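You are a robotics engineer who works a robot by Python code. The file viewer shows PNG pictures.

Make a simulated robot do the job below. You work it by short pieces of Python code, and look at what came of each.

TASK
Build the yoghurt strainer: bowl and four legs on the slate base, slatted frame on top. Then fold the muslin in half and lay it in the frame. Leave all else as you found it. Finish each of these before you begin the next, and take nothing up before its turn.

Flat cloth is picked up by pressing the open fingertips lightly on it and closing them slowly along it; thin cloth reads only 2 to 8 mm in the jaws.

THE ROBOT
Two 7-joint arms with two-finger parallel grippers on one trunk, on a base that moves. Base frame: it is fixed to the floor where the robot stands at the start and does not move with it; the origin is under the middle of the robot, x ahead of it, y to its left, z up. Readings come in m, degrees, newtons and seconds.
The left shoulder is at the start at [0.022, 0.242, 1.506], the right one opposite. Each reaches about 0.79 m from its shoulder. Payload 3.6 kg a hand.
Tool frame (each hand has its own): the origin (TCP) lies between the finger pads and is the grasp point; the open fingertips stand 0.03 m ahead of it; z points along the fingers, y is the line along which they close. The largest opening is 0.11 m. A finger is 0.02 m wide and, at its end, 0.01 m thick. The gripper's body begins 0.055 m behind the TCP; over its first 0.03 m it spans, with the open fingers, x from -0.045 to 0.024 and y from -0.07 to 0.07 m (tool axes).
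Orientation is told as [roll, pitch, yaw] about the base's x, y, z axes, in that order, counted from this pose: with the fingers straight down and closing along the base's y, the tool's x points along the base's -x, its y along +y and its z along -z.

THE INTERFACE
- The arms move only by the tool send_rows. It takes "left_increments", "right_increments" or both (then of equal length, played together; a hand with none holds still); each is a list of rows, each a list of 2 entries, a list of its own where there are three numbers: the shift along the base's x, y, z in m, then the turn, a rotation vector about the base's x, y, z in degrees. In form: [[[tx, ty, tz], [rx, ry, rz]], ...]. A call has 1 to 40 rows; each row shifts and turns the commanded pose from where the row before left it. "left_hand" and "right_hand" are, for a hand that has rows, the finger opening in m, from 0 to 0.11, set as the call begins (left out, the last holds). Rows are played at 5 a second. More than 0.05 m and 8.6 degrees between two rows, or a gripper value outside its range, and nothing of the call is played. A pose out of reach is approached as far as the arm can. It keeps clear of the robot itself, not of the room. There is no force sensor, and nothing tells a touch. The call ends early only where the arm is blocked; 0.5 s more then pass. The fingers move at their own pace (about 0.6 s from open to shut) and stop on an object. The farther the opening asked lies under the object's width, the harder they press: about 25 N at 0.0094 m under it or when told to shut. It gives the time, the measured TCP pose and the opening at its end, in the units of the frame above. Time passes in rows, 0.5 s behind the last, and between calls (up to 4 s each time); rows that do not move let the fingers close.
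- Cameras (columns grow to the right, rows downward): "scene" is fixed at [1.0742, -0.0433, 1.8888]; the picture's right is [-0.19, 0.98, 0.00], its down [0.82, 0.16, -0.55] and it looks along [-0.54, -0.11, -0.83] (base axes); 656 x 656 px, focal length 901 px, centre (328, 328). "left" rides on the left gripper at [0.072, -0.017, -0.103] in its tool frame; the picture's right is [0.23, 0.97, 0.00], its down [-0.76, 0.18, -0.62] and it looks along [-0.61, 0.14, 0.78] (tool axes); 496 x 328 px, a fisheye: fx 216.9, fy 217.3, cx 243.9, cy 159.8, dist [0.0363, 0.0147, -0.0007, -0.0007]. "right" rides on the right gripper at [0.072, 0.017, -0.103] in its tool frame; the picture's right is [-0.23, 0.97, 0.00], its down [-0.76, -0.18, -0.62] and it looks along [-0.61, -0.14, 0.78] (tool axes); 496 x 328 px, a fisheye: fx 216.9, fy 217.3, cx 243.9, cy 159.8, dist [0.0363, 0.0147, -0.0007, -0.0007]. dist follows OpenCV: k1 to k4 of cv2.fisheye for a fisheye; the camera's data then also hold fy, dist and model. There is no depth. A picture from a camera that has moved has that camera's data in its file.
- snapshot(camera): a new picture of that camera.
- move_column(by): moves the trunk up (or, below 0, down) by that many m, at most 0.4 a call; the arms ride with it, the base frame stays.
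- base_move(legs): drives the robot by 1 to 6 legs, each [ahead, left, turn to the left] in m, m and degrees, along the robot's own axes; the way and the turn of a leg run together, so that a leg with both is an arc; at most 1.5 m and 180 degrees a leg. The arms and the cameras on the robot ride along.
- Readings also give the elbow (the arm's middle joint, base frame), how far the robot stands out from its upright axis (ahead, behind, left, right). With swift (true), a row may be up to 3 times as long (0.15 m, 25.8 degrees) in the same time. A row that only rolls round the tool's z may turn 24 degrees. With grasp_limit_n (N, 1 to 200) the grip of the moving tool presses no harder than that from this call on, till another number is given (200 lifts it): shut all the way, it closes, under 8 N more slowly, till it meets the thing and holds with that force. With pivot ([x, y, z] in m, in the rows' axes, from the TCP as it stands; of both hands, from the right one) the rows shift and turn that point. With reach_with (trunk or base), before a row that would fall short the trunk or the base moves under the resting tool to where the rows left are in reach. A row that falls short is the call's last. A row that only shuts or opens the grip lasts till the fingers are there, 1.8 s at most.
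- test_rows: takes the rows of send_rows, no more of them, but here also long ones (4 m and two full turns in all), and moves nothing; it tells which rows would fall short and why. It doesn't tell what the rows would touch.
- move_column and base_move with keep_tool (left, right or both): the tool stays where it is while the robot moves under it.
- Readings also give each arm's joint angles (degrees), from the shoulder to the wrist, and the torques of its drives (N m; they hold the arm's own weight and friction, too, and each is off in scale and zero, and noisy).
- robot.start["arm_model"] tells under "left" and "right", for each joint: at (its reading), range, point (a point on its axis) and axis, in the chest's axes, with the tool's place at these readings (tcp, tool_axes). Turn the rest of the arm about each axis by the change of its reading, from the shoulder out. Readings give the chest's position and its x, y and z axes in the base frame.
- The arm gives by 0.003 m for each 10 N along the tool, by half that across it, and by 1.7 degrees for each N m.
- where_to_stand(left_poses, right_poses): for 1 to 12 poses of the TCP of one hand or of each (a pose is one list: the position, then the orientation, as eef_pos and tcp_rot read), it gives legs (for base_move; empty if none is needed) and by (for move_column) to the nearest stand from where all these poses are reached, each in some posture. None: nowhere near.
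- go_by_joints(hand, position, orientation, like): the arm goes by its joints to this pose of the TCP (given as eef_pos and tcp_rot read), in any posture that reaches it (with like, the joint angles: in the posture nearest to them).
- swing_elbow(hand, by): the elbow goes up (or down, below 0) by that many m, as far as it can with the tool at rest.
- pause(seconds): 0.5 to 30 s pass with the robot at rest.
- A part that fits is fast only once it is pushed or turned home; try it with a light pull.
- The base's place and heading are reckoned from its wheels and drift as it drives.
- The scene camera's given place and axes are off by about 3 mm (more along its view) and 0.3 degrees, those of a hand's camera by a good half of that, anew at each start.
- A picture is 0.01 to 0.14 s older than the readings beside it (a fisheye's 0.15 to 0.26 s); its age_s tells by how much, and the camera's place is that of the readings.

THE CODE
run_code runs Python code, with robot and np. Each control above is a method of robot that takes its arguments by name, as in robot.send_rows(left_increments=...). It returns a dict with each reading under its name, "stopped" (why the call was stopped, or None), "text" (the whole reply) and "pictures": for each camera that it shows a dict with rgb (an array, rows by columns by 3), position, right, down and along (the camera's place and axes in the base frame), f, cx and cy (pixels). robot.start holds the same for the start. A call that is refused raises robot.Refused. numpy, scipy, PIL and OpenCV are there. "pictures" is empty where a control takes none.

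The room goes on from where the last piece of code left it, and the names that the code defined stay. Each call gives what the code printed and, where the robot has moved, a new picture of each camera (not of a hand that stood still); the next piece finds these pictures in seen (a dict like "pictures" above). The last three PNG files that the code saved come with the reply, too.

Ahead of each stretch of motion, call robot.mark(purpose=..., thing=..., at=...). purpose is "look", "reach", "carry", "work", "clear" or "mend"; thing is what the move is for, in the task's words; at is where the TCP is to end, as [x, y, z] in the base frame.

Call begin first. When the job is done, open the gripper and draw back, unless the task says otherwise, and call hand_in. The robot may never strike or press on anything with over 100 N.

Request:
begin()

```text
The code runs in /workdir/runs/start0.
time_s: 0.0
left_eef_pos: [0.4101, 0.0304, 1.1131]
left_tcp_rot: [0.0, 0.0, -0.1]
left_width: 0.1099
left_joint angles: [25.0, -8.2, -30.8, 83.6, 60.0, -139.7, 87.1]
left_joint torques: [13.37, -6.64, 0.07, 4.1, -0.12, 0.16, -0.1]
left_elbow: [0.1741, 0.1829, 1.2369]
right_eef_pos: [0.4218, -0.3832, 1.107]
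right_tcp_rot: [-0.1, 0.0, 0.1]
right_width: 0.1104
right_joint angles: [42.7, 56.5, -60.7, 88.1, 93.2, -92.2, 55.1]
right_joint torques: [11.12, 8.16, 6.03, 2.97, -0.08, 0.17, 0.03]
right_elbow: [0.1625, -0.4863, 1.3742]
trunk travel left (down, up): [-0.619, 0.144]
robot x, y, heading: [-0.0045, 0.0007, 0.1]
stands out: [0.481, 0.27, 0.302, 0.561]
chest position: [0.0026, -0.001, 1.5051]
chest axes: [[1.0, 0.0, -0.0055], [0.0, 1.0, 0.0002], [0.0055, -0.0002, 1.0]]
at 0 s; pictures: scene, right, left
```

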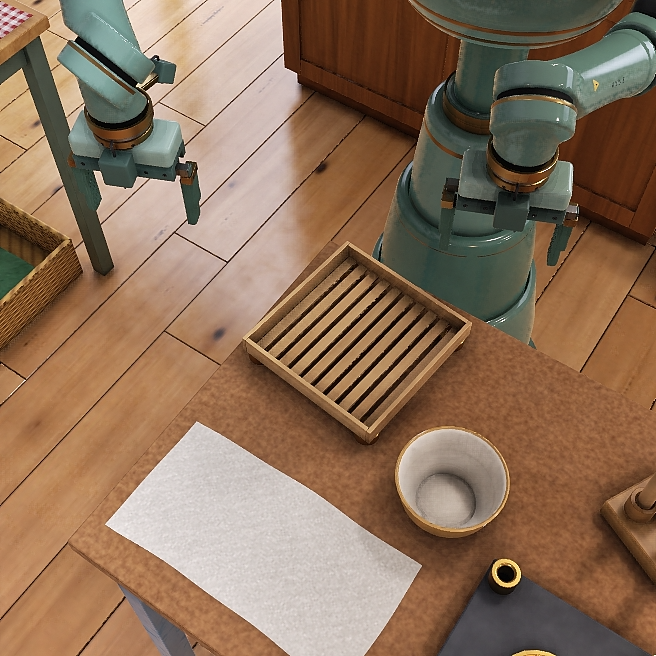

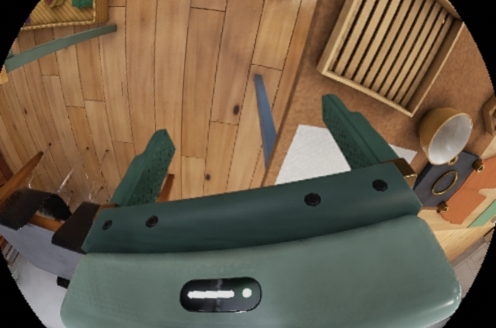

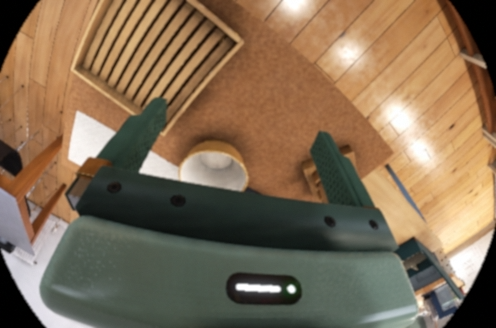

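```python
import json, os
s=robot.start
for k,v in s.items():
    if k not in('pictures','text'): print(k, v)
for c,p in s['pictures'].items():
    print(c,{k:v for k,v in p.items() if k!='rgb'})
from PIL import Image
for c,p in s['pictures'].items():
    im=Image.fromarray(p['rgb']); k=2 if c=='scene' else 3
    im.resize((im.width*k,im.height*k),Image.LANCZOS).save(f'{c}0.png')
print(os.getcwd(), os.listdir('.'))
```

```text
stopped None
time_s 0.0
left_eef_pos [0.4101, 0.0304, 1.1131]
left_tcp_rot [0.0, 0.0, -0.1]
left_width 0.1099
left_joint angles [25.0, -8.2, -30.8, 83.6, 60.0, -139.7, 87.1]
left_joint torques [13.37, -6.64, 0.07, 4.1, -0.12, 0.16, -0.1]
left_elbow [0.1741, 0.1829, 1.2369]
right_eef_pos [0.4218, -0.3832, 1.107]
right_tcp_rot [-0.1, 0.0, 0.1]
right_width 0.1104
right_joint angles [42.7, 56.5, -60.7, 88.1, 93.2, -92.2, 55.1]
right_joint torques [11.12, 8.16, 6.03, 2.97, -0.08, 0.17, 0.03]
right_elbow [0.1625, -0.4863, 1.3742]
trunk travel left (down, up) [-0.619, 0.144]
robot x, y, heading [-0.0045, 0.0007, 0.1]
stands out [0.481, 0.27, 0.302, 0.561]
chest position [0.0026, -0.001, 1.5051]
chest axes [[1.0, 0.0, -0.0055], [0.0, 1.0, 0.0002], [0.0055, -0.0002, 1.0]]
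arm_model {'left': {'at': [25.0, -8.16, -30.84, 83.57, 60.01, -139.69, 87.06], 'range': [[-66.0, 170.0], [-23.0, 147.0], [-147.0, 147.0], [2.0, 144.0], [-164.0, 164.0], [-164.0, 164.0], [-172.0, 172.0]], 'point': [[0.0195, 0.174, 0.0002], [0.0195, 0.242, 0.0002], [0.0586, 0.2287, -0.0837], [0.1719, 0.1829, -0.2671], [0.2543, 0.1325, -0.2645], [0.4089, 0.0306, -0.2006], [0.4092, 0.0306, -0.2556]], 'axis': [[0.0, -1.0, 0.0002], [0.9062, 0.0001, 0.4229], [-0.4186, 0.1421, 0.897], [-0.5161, -0.8499, -0.1062], [-0.7894, 0.5201, -0.326], [-0.8675, -0.0444, 0.4955], [-0.0054, 0.0003, 1.0]], 'slides': [False, False, False, False, False, False, False], 'tcp': [0.4099, 0.0306, -0.3906], 'tool_axes': [[-1.0, -0.0001, -0.0054], [-0.0001, 1.0, -0.0003], [0.0054, -0.0003, -1.0]]}, 'right': {'at': [42.68, 56.54, -60.73, 88.06, 93.21, -92.21, 55.06], 'range': [[-66.0, 170.0], [-23.0, 147.0], [-147.0, 147.0], [2.0, 144.0], [-164.0, 164.0], [-164.0, 164.0], [-172.0, 172.0]], 'point': [[0.0195, -0.1734, 0.0003], [0.0195, -0.2414, 0.0003], [0.0545, -0.3195, -0.0376], [0.161, -0.4877, -0.132], [0.2508, -0.4708, -0.1636], [0.4202, -0.3823, -0.2061], [0.4205, -0.3823, -0.2611]], 'axis': [[0.0, -1.0, 0.0002], [-0.7349, -0.0001, -0.6781], [0.3739, -0.8344, -0.405], [0.3644, -0.2694, 0.8914], [0.8651, 0.4523, -0.217], [0.713, -0.4958, -0.4958], [0.0054, -0.001, -1.0]], 'slides': [False, False, False, False, False, False, False], 'tcp': [0.4212, -0.3824, -0.3961], 'tool_axes': [[-1.0, -0.0009, -0.0054], [-0.0009, 1.0, -0.001], [0.0054, -0.001, -1.0]]}}
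scene {'position': array([ 1.0742, -0.0433,  1.8888]), 'right': array([-0.1919,  0.9814,  0.    ]), 'down': array([ 0.8167,  0.1597, -0.5545]), 'along': array([-0.5442, -0.1064, -0.8322]), 'f': 901.2, 'cx': 328.0, 'cy': 328.0, 'age_s': 0.016}
right {'position': array([ 0.3485, -0.3675,  1.2106]), 'right': array([ 2.254e-01,  9.742e-01, -9.000e-04]), 'down': array([ 0.7623, -0.1758,  0.6229]), 'along': array([ 0.6067, -0.1411, -0.7823]), 'f': 216.9, 'cx': 243.9, 'cy': 159.8, 'fy': 217.3, 'dist': array([ 0.0363,  0.0147, -0.0007, -0.0007]), 'model': 'fisheye', 'age_s': 0.214}
left {'position': array([0.3367, 0.0134, 1.2163]), 'right': array([-0.2272,  0.9739, -0.0022]), 'down': array([0.7618, 0.1792, 0.6227]), 'along': array([ 0.6067,  0.1396, -0.7825]), 'f': 216.9, 'cx': 243.9, 'cy': 159.8, 'fy': 217.3, 'dist': array([ 0.0363,  0.0147, -0.0007, -0.0007]), 'model': 'fisheye', 'age_s': 0.196}
/workdir/runs/start0 ['now.json', '.link', 'left0.png', '.new', '.mark', '.shown', 'right0.png', 'scene0.png', 'printed.txt', 'pics']
at 0 s; pictures: scene0.png, right0.png, left0.png
```

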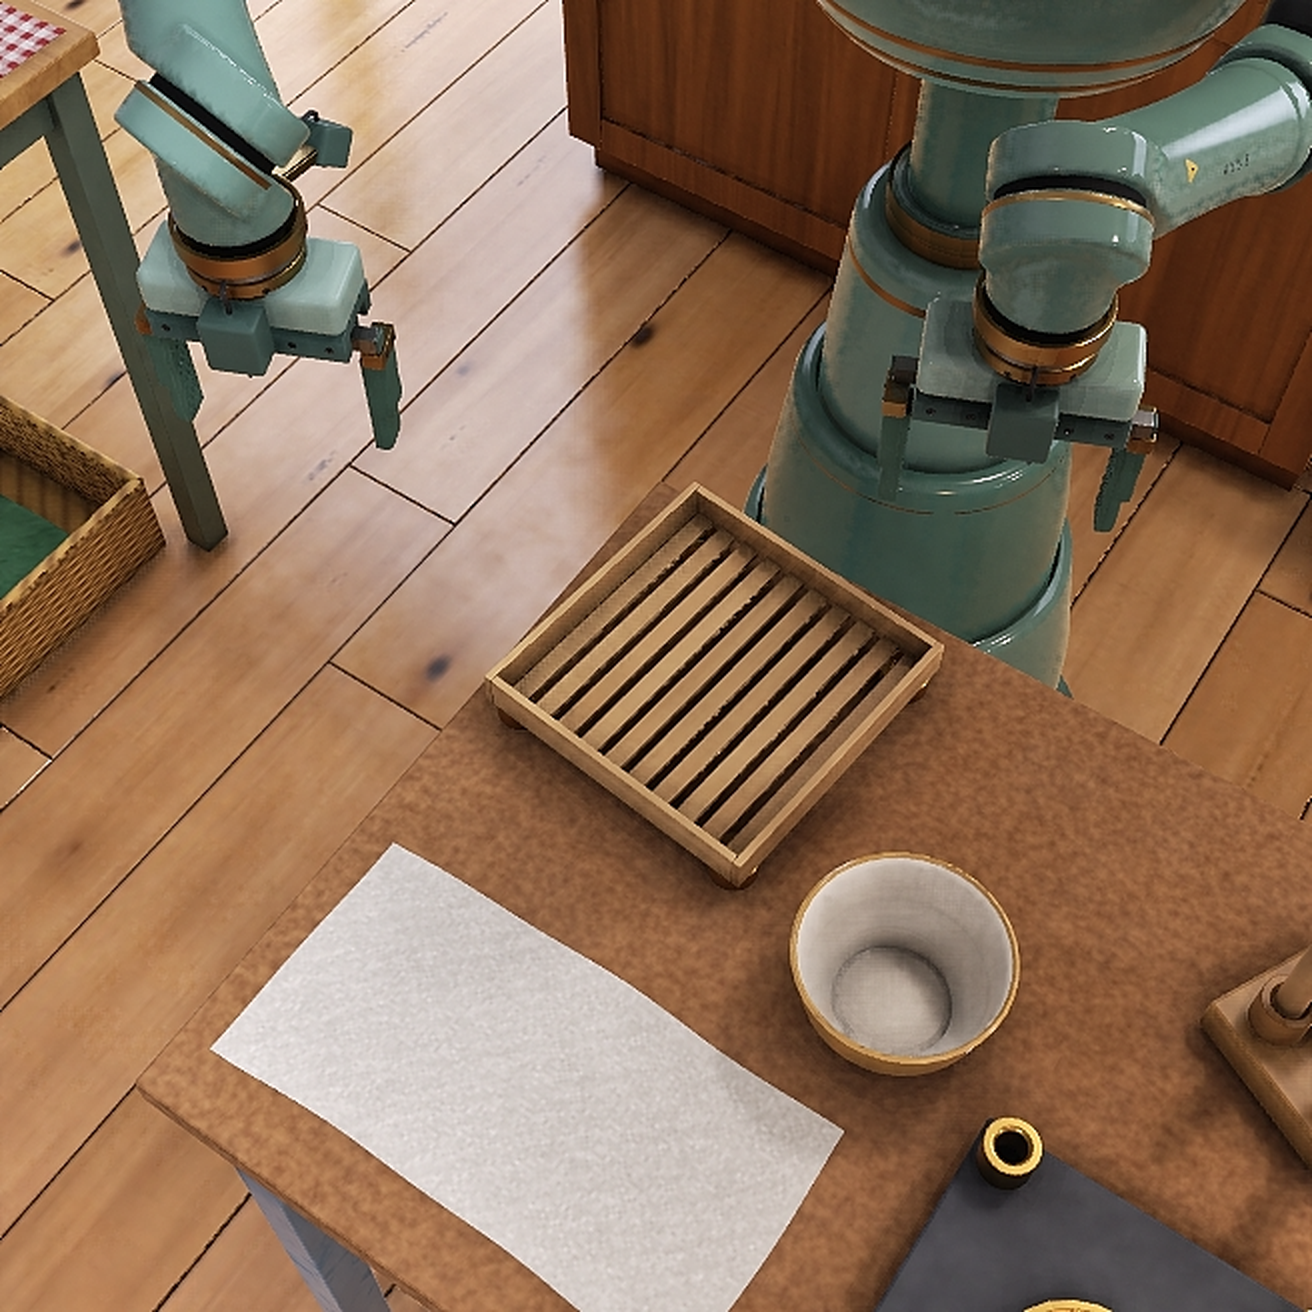

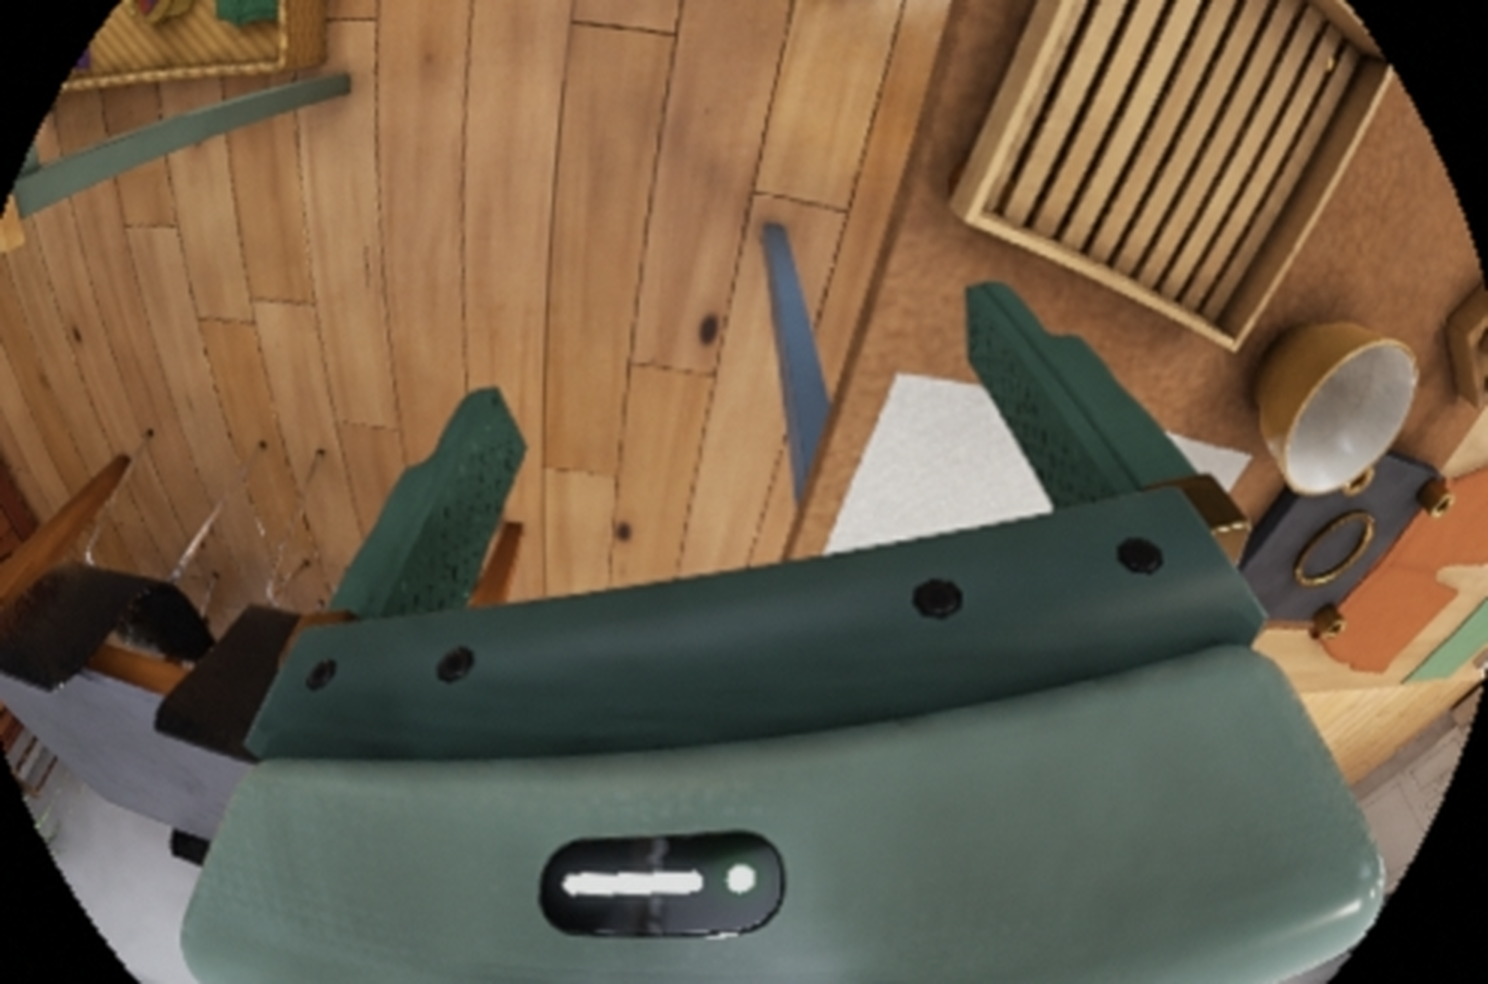

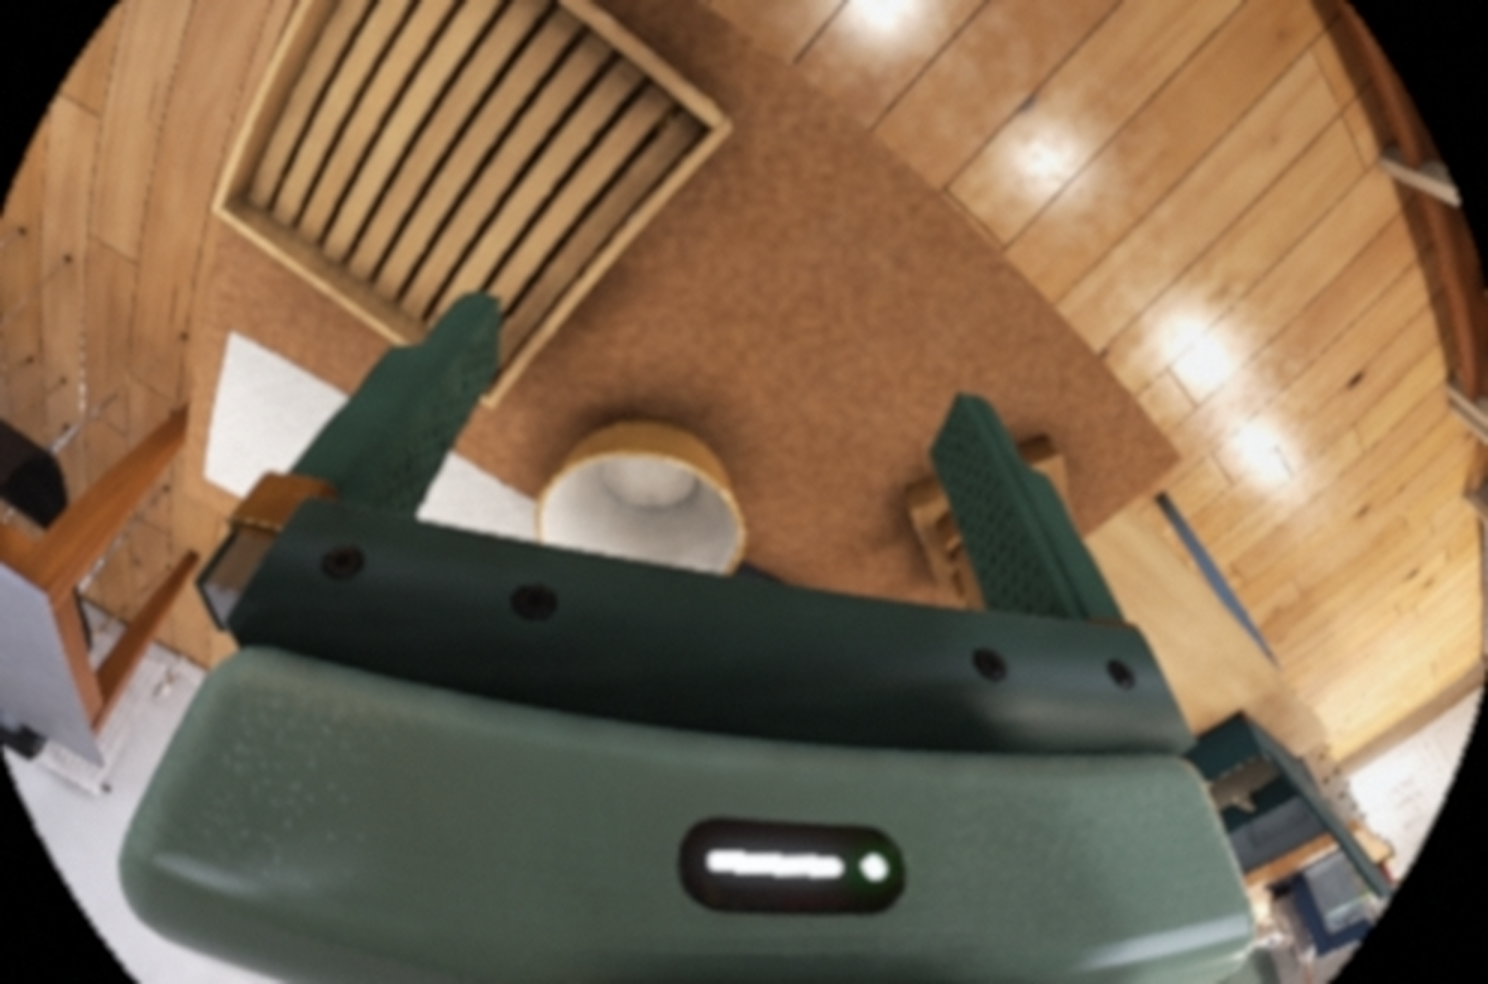

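```python
lib = r'''
import numpy as np, cv2
from PIL import Image, ImageDraw
from scipy.spatial.transform import Rotation as Rot
from scipy.optimize import least_squares
def axes(p): 
    return np.stack([p['right'],p['down'],p['along']],1)
def ray(p,u,v):
    fx=p['f']; fy=p.get('fy',fx)
    x=(u-p['cx'])/fx; y=(v-p['cy'])/fy
    if p.get('model')=='fisheye':
        td=np.hypot(x,y); k=p['dist']; t=td
        for _ in range(20):
            f=t*(1+k[0]*t**2+k[1]*t**4+k[2]*t**6+k[3]*t**8)-td
            df=1+3*k[0]*t**2+5*k[1]*t**4+7*k[2]*t**6+9*k[3]*t**8
            t-=f/df
        s=np.sin(t)/max(td,1e-9)
        d=np.array([x*s,y*s,np.cos(t)])
    else:
        d=np.array([x,y,1.]); d/=np.linalg.norm(d)
    d=axes(p)@d
    return np.array(p['position'],float), d/np.linalg.norm(d)
def proj(p,X):
    X=np.atleast_2d(np.array(X,float)); c=(X-p['position'])@np.linalg.inv(axes(p)).T
    fx=p['f']; fy=p.get('fy',fx)
    if p.get('model')=='fisheye':
        r=np.hypot(c[:,0],c[:,1]); t=np.arctan2(r,c[:,2]); k=p['dist']
        td=t*(1+k[0]*t**2+k[1]*t**4+k[2]*t**6+k[3]*t**8)
        s=td/np.maximum(r,1e-9)
        o=np.stack([p['cx']+fx*c[:,0]*s,p['cy']+fy*c[:,1]*s],1)
    else:
        o=np.stack([p['cx']+fx*c[:,0]/c[:,2],p['cy']+fy*c[:,1]/c[:,2]],1)
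    return o
def onz(p,u,v,z):
    o,d=ray(p,u,v); return o+d*(z-o[2])/d[2]
def tri(*obs):
    A=np.zeros((3,3)); b=np.zeros(3); rs=[]
    for p,u,v in obs:
        o,d=ray(p,u,v); M=np.eye(3)-np.outer(d,d); A+=M; b+=M@o; rs.append((o,M))
    X=np.linalg.solve(A,b)
    return X,[round(float(np.linalg.norm(M@(X-o))),4) for o,M in rs]
def crop(p,box,k,name,pts=None,lines=None,grid=10,gamma=1.0):
    # box x0,y0,x1,y1 in pixel index; ticks labelled in source px (pixel centres at integers)
    x0,y0,x1,y1=box
    a=p['rgb']
    if gamma!=1: a=(255*(a/255.)**gamma).astype(np.uint8)
    im=Image.fromarray(a).crop((x0,y0,x1,y1)).resize(((x1-x0)*k,(y1-y0)*k),Image.BICUBIC)
    d=ImageDraw.Draw(im)
    T=lambda u,v:((u-x0+.5)*k,(v-y0+.5)*k)
    if grid:
        for u in range((x0//grid+1)*grid,x1,grid):
            X=T(u,0)[0]; d.line([X,0,X,8],fill=(0,255,255)); d.text((X+2,8),str(u),fill=(0,255,255))
        for v in range((y0//grid+1)*grid,y1,grid):
            Y=T(0,v)[1]; d.line([0,Y,8,Y],fill=(0,255,255)); d.text((10,Y-5),str(v),fill=(0,255,255))
    if pts is not None:
        for u,v in proj(p,pts):
            X,Y=T(u,v); d.line([X-5,Y,X+5,Y],fill=(255,0,0)); d.line([X,Y-5,X,Y+5],fill=(255,0,0))
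    if lines is not None:
        for L in lines:
            q=proj(p,L); d.line([c for uv in q for c in T(*uv)],fill=(0,255,0))
    im.save(name); return im
def circle(c,r,n=60):
    t=np.linspace(0,2*np.pi,n); return np.array(c)+np.stack([r*np.cos(t),r*np.sin(t),0*t],1)
def seg(a,b,n=12): return np.linspace(a,b,n)
def ortho(p,z,xr,yr,res,name=None,grid=0.05):
    # top view at height z: up = +x, left = +y
    xs=np.arange(xr[1],xr[0],-res); ys=np.arange(yr[1],yr[0],-res)
    X,Y=np.meshgrid(xs,ys,indexing='ij')
    q=proj(p,np.stack([X.ravel(),Y.ravel(),np.full(X.size,z)],1)).astype(np.float32).reshape(*X.shape,2)
    a=cv2.remap(p['rgb'],q[...,0],q[...,1],cv2.INTER_CUBIC)
    im=Image.fromarray(a); d=ImageDraw.Draw(im)
    if grid:
        for x in np.arange(np.ceil(xr[0]/grid)*grid,xr[1],grid):
            r=(xr[1]-x)/res; d.line([0,r,10,r],fill=(0,255,255)); d.text((12,r-5),'%.2f'%x,fill=(0,255,255))
            for y in np.arange(np.ceil(yr[0]/grid)*grid,yr[1],grid):
                c=(yr[1]-y)/res; d.line([c-3,r,c+3,r],fill=(0,255,255)); d.line([c,r-3,c,r+3],fill=(0,255,255))
        for y in np.arange(np.ceil(yr[0]/grid)*grid,yr[1],grid):
            c=(yr[1]-y)/res; d.text((c-10,2),'%.2f'%y,fill=(0,255,255))
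    if name: im.save(name)
    return im
R0=np.diag([-1.,1,-1])
def rpy2R(rpy): return Rot.from_euler('xyz',rpy,degrees=True).as_matrix()@R0
def R2rpy(R): return Rot.from_matrix(R@R0.T).as_euler('xyz',degrees=True)
np.set_printoptions(precision=4,suppress=True)
'''
open('lib.py','w').write(lib); exec(lib)
P0=robot.start['pictures']; S0,L0,Rr0=P0['scene'],P0['left'],P0['right']
def k2(u,v): return (u/2-.25,v/2-.25)
def k3(u,v): return (u/3-.33,v/3-.33)
print('frame front-right', tri((S0,*k2(486,680)),(Rr0,*k3(968,222)),(L0,*k3(215,210))))
print('frame front-left', tri((S0,*k2(738,873)),(Rr0,*k3(1236,352)),(L0,*k3(490,407))))
print('frame back-left', tri((S0,*k2(944,647)),(L0,*k3(733,124))))
print('cloth', tri((S0,*k2(394,843)),(Rr0,*k3(897,374)),(L0,*k3(232,331))))
print('cloth', tri((S0,*k2(844,1131)),(Rr0,*k3(1251,456))))
print('cloth', tri((S0,*k2(211,1048)),(L0,*k3(205,478))))
print('socket', tri((S0,*k2(1012,1148)),(Rr0,*k3(1357,483))))
crop(Rr0,(380,90,496,250),8,'a.png')
crop(S0,(380,400,656,656),4,'b.png',grid=20)
crop(L0,(280,110,440,260),7,'c.png')
```

```text
frame front-right (array([ 0.4611, -0.2731,  0.8904]), [0.0046, 0.0033, 0.0022])
frame front-left (array([ 0.5672, -0.0873,  0.8912]), [0.0041, 0.0034, 0.001])
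frame back-left (array([0.3785, 0.0192, 0.8925]), [0.0033, 0.0033])
cloth (array([ 0.5697, -0.3117,  0.8477]), [0.004, 0.0023, 0.0024])
cloth (array([ 0.7021, -0.0022,  0.8489]), [0.0013, 0.0013])
cloth (array([ 0.7269, -0.3842,  0.849 ]), [0.0022, 0.0022])
socket (array([0.7119, 0.0888, 0.8986]), [0.0006, 0.0006])
at 0 s; pictures: a.png, b.png, c.png
```

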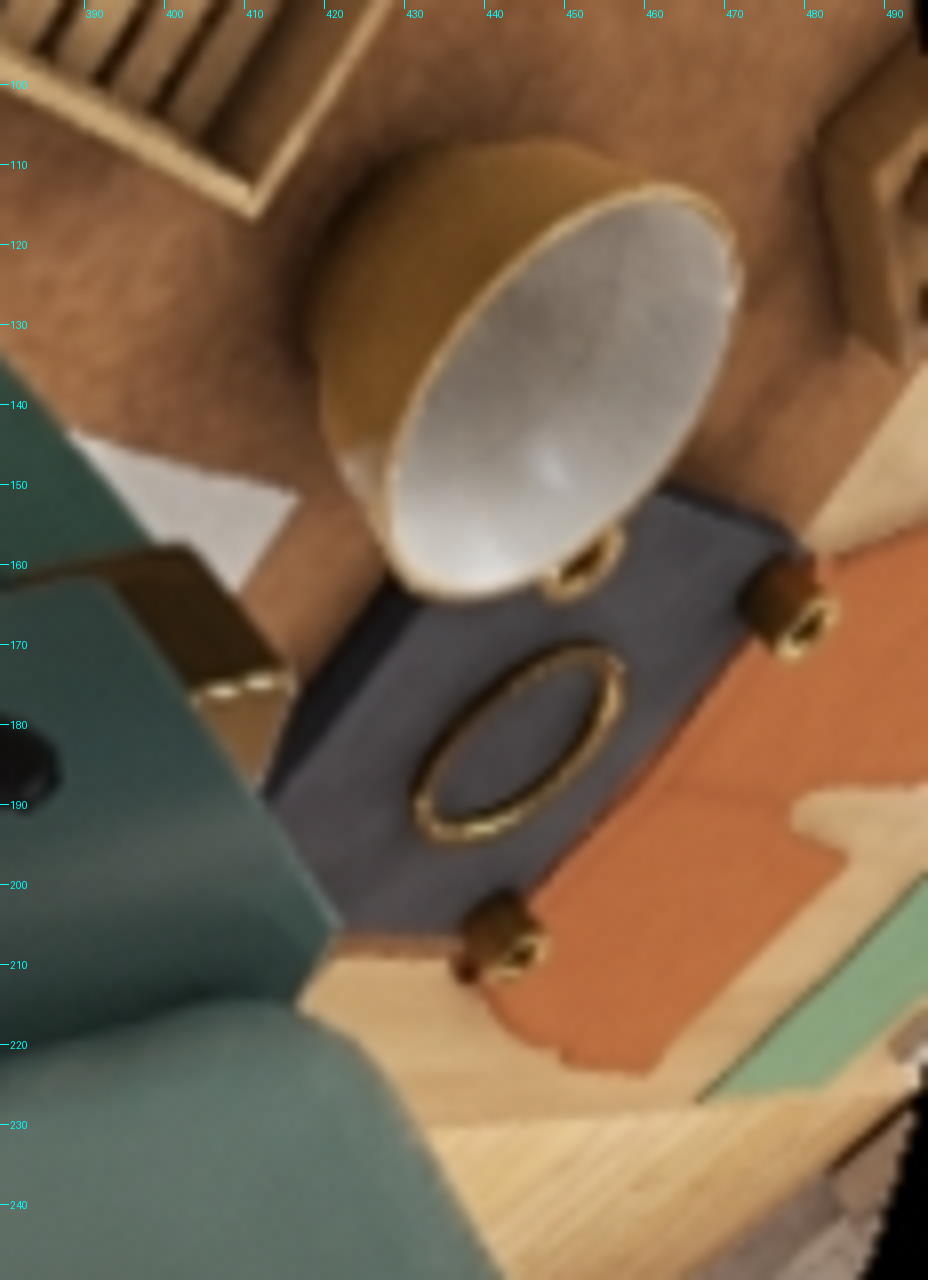

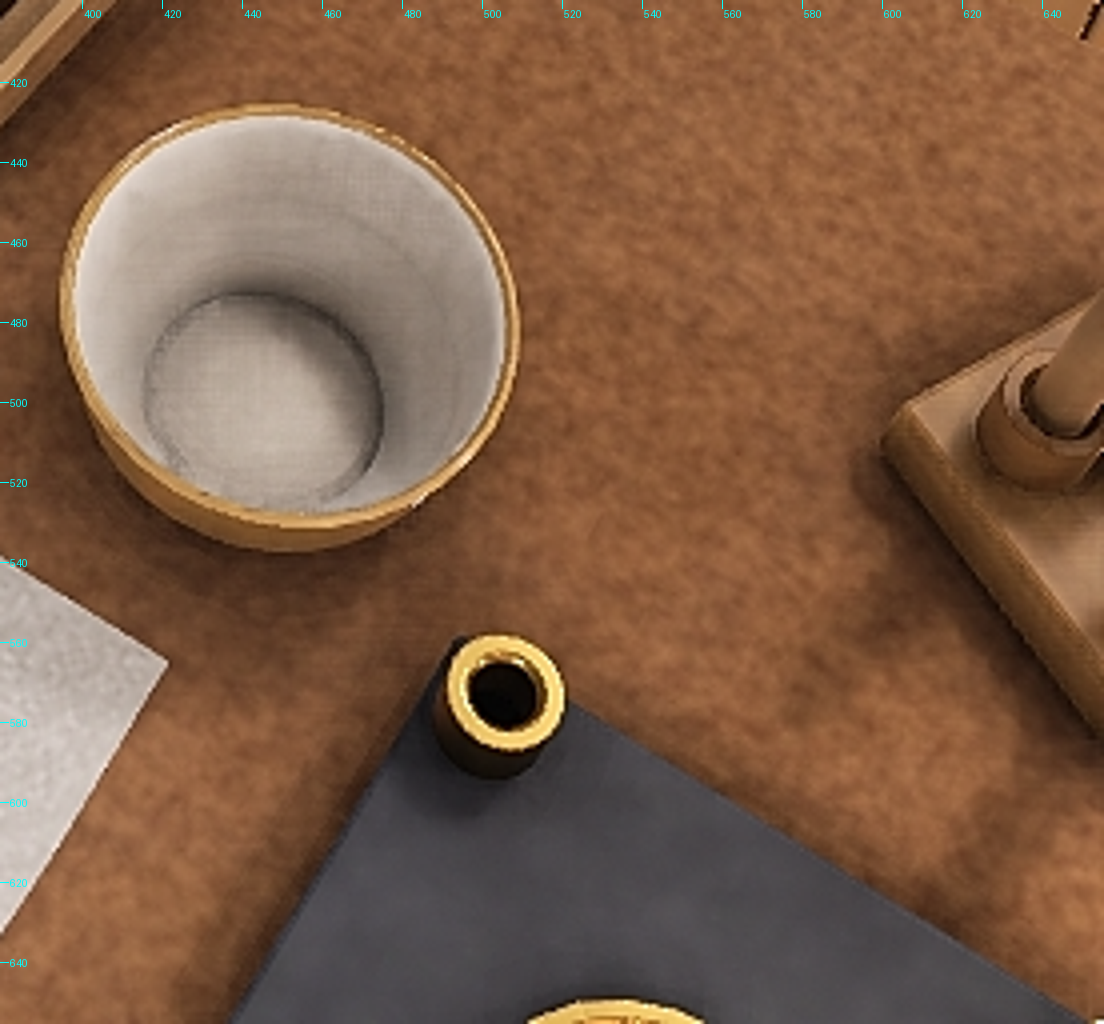

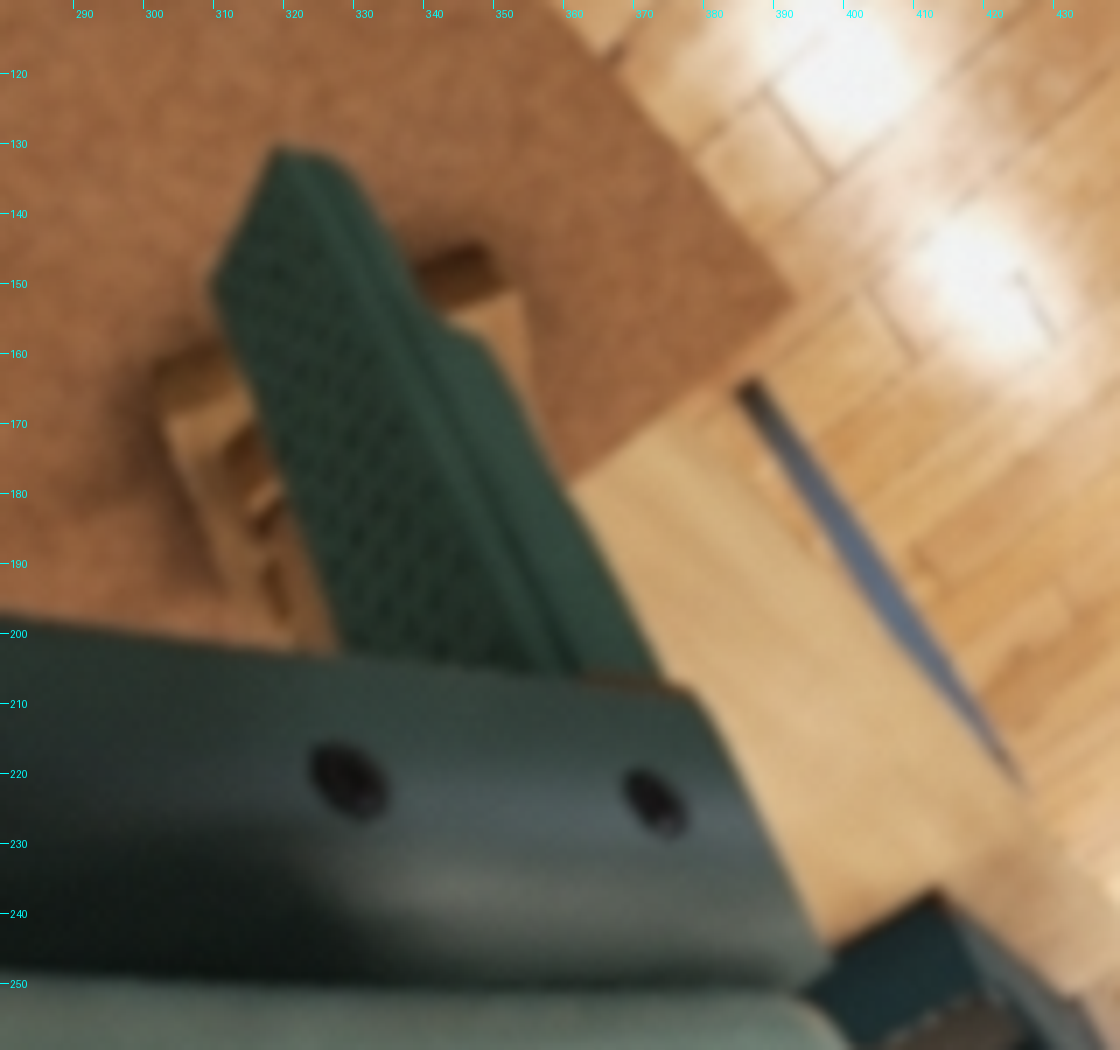

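```python
ortho(S0,0.848,(0.2,1.05),(-0.5,0.5),0.001,'a.png')
ortho(Rr0,0.865,(0.2,1.1),(-0.5,0.6),0.001,'b.png')
ortho(L0,0.848,(0.1,1.0),(-0.4,0.9),0.0012,'c.png')
for uv in [(452,160),(480,168),(445,208)]:
    print(onz(Rr0,*uv,0.897))
print(onz(Rr0,444.5,182,0.87))
```

```text
[0.711  0.0905 0.897 ]
[0.7802 0.2547 0.897 ]
[0.9414 0.1817 0.897 ]
[0.8325 0.143  0.87  ]
at 0 s; pictures: a.png, b.png, c.png
```

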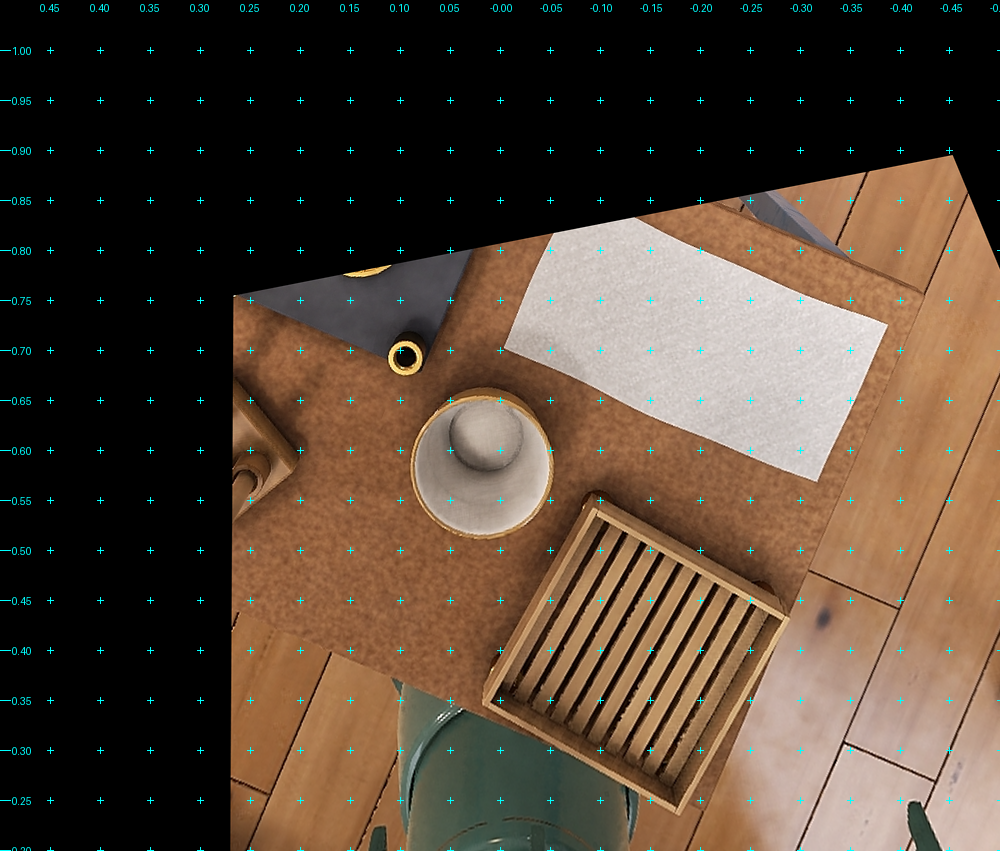

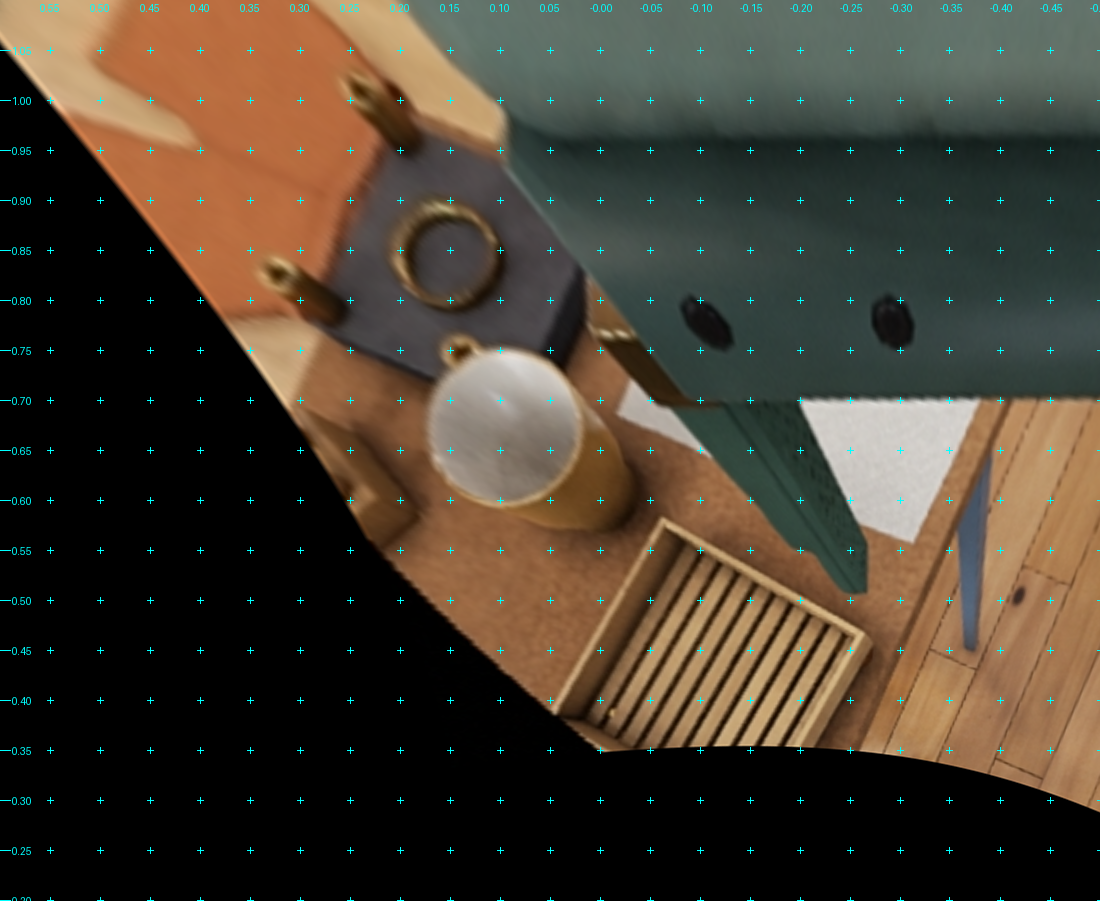

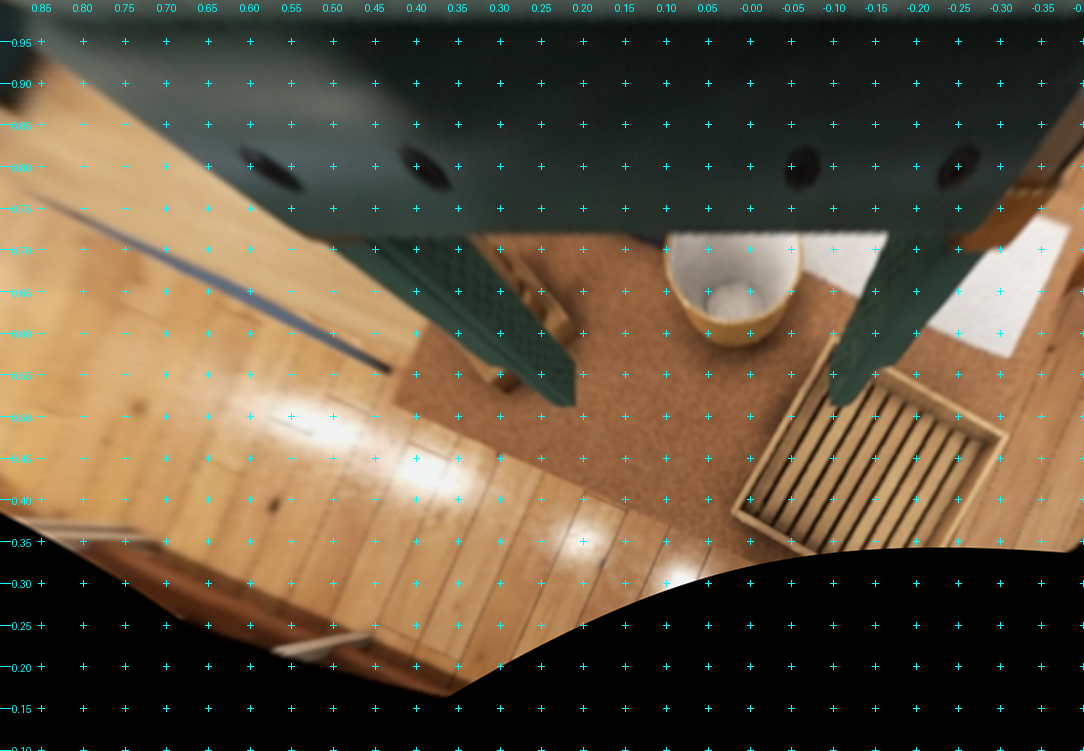

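```python
TH=np.radians(-23.6); U=np.array([np.cos(TH),np.sin(TH),0]); V=np.array([-np.sin(TH),np.cos(TH),0]); Z=np.array([0,0,1.])
def uv(u,v,z): return u*U+v*V+z*Z
def touv(X): X=np.array(X); return np.array([X@U,X@V,X[2]])
# bowl rim fit
def fit_circle(obs,x0,fix=None):
    def res(x):
        r=[]
        for p,pts in obs:
            q=proj(p,circle(x[:3],x[3],720))
            for a in pts: r.append(np.min(np.linalg.norm(q-a,axis=1)))
        return r
    o=least_squares(res,x0,diff_step=1e-3,x_scale=0.01); return o.x,np.round(o.fun,1)
b=lambda X,Y:(380+X/4-.5,400+Y/4-.5)
a=lambda X,Y:(380+X/8-.5,90+Y/8-.5)
sp=[b(*q) for q in [(275,104),(60,300),(521,335),(300,529),(120,160),(450,175),(130,455),(460,468)]]
rp=[a(*q) for q in [(660,184),(740,265),(385,490),(460,602),(500,262),(650,495)]]
lp=[k3(*q) for q in [(537,510),(745,530),(630,451),(570,466),(710,478)]]
print(fit_circle([(S0,sp),(Rr0,rp),(L0,lp)],[0.62,0.02,0.93,0.065]))
yaw=-23.6
for name,L,R in [('bowl L',[[0.62,0.08,0.93,0,0,yaw],[0.83,0.2,0.96,0,0,yaw],[0.83,0.2,1.05,0,0,yaw]],None),
   ('legs L',[[*uv(0.44,0.5,1.0),0,0,yaw],[*uv(0.44,0.5,1.12),0,0,yaw],[*uv(0.79,0.545,1.0),0,0,yaw],[*uv(0.79,0.365,1.0),0,0,yaw],[*uv(0.79,0.365,1.12),0,0,yaw],[*uv(0.615,0.365,1.0),0,0,yaw]],None),
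   ('frame',[[*uv(0.435,0.16,0.9),0,0,yaw],[*uv(0.7,0.56,1.1),0,0,yaw]],[[*uv(0.435,-0.05,0.9),0,0,yaw],[*uv(0.7,0.35,1.1),0,0,yaw]]),
   ('cloth',[[*uv(0.8,0.27,0.88),0,0,yaw]],[[*uv(0.8,-0.05,0.88),0,0,yaw]])]:
    kw={}
    if L: kw['left_poses']=L
    if R: kw['right_poses']=R
    try: print(name, robot.where_to_stand(**kw))
    except Exception as e: print(name,e)
```

```text
(array([0.6189, 0.0152, 0.9247, 0.0661]), array([0.3, 1.3, 0.7, 0.6, 1.2, 0.6, 0.7, 0.9, 1. , 0.4, 1.1, 0.6, 1.1,
       0.3, 2.5, 1.8, 0.9, 2. , 0.1]))
bowl L {'stopped': None, 'text': 'legs: [[0.3, 0.15, 0.0], [0.0, 0.0, -15.0]]\nby: -0.3', 'legs': [[0.3, 0.15, 0.0], [0.0, 0.0, -15.0]], 'by': -0.3, 'pictures': {}}
legs L {'stopped': None, 'text': 'legs: [[0.225, 0.15, 0.0], [0.0, 0.0, -90.0]]\nby: -0.3', 'legs': [[0.225, 0.15, 0.0], [0.0, 0.0, -90.0]], 'by': -0.3, 'pictures': {}}
frame {'stopped': None, 'text': 'legs: [[0.225, 0.225, 0.0], [0.0, 0.0, -15.0]]\nby: -0.3', 'legs': [[0.225, 0.225, 0.0], [0.0, 0.0, -15.0]], 'by': -0.3, 'pictures': {}}
cloth {'stopped': None, 'text': 'legs: [[0.375, -0.525, 0.0]]\nby: -0.4', 'legs': [[0.375, -0.525, 0.0]], 'by': -0.4, 'pictures': {}}
at 0 s; pictures: scene
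```

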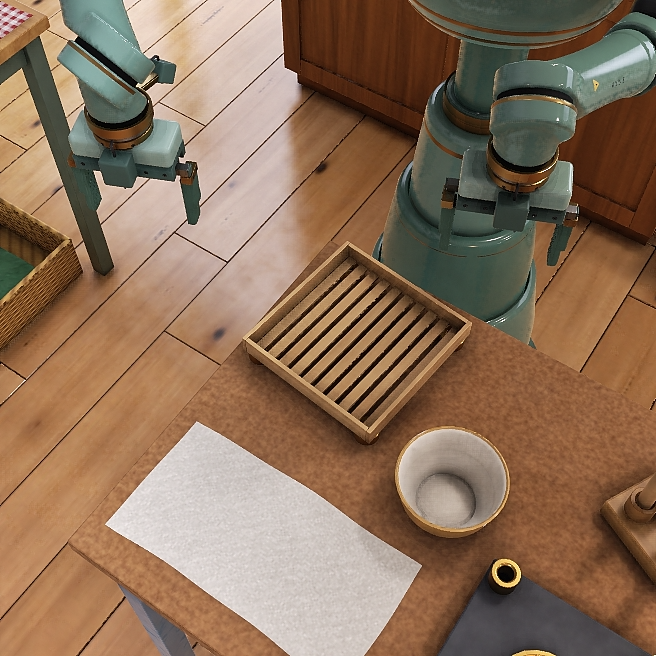

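```python
c0=np.array([-0.0045,0.0007,0])
for z in np.arange(0,1.5,0.1): print(round(z,1), proj(S0,c0+[0,0,z]).round(0), 'px/m', round(901.2/((c0+[0,0,z]-S0['position'])@S0['along'])))
lines=[circle(c0+[0,0,z],r) for z,r in [(0.2,0.24),(0.45,0.17),(0.63,0.14),(0.83,0.09),(1.15,0.15)]]
crop(S0,(330,0,656,400),3,'a.png',lines=lines,pts=[c0+[0,0,z] for z in np.arange(0,1.3,0.1)],grid=20)
crop(S0,(330,0,656,400),3,'b.png',grid=20,gamma=0.7)
print(open('now.json').read()[:1500])
```

```text
0.0 [[433. 401.]] px/m 418
0.1 [[437. 379.]] px/m 435
0.2 [[441. 356.]] px/m 453
0.3 [[446. 331.]] px/m 473
0.4 [[452. 304.]] px/m 495
0.5 [[458. 274.]] px/m 518
0.6 [[464. 241.]] px/m 545
0.7 [[471. 205.]] px/m 573
0.8 [[479. 164.]] px/m 605
0.9 [[488. 119.]] px/m 641
1.0 [[499.  68.]] px/m 682
1.1 [[510.  10.]] px/m 727
1.2 [[523. -56.]] px/m 780
1.3 [[ 538. -132.]] px/m 840
1.4 [[ 556. -221.]] px/m 911
{"scene": "pics/006_scene", "right": "pics/006_right", "left": "pics/006_left"}
at 0 s; pictures: a.png, b.png
```

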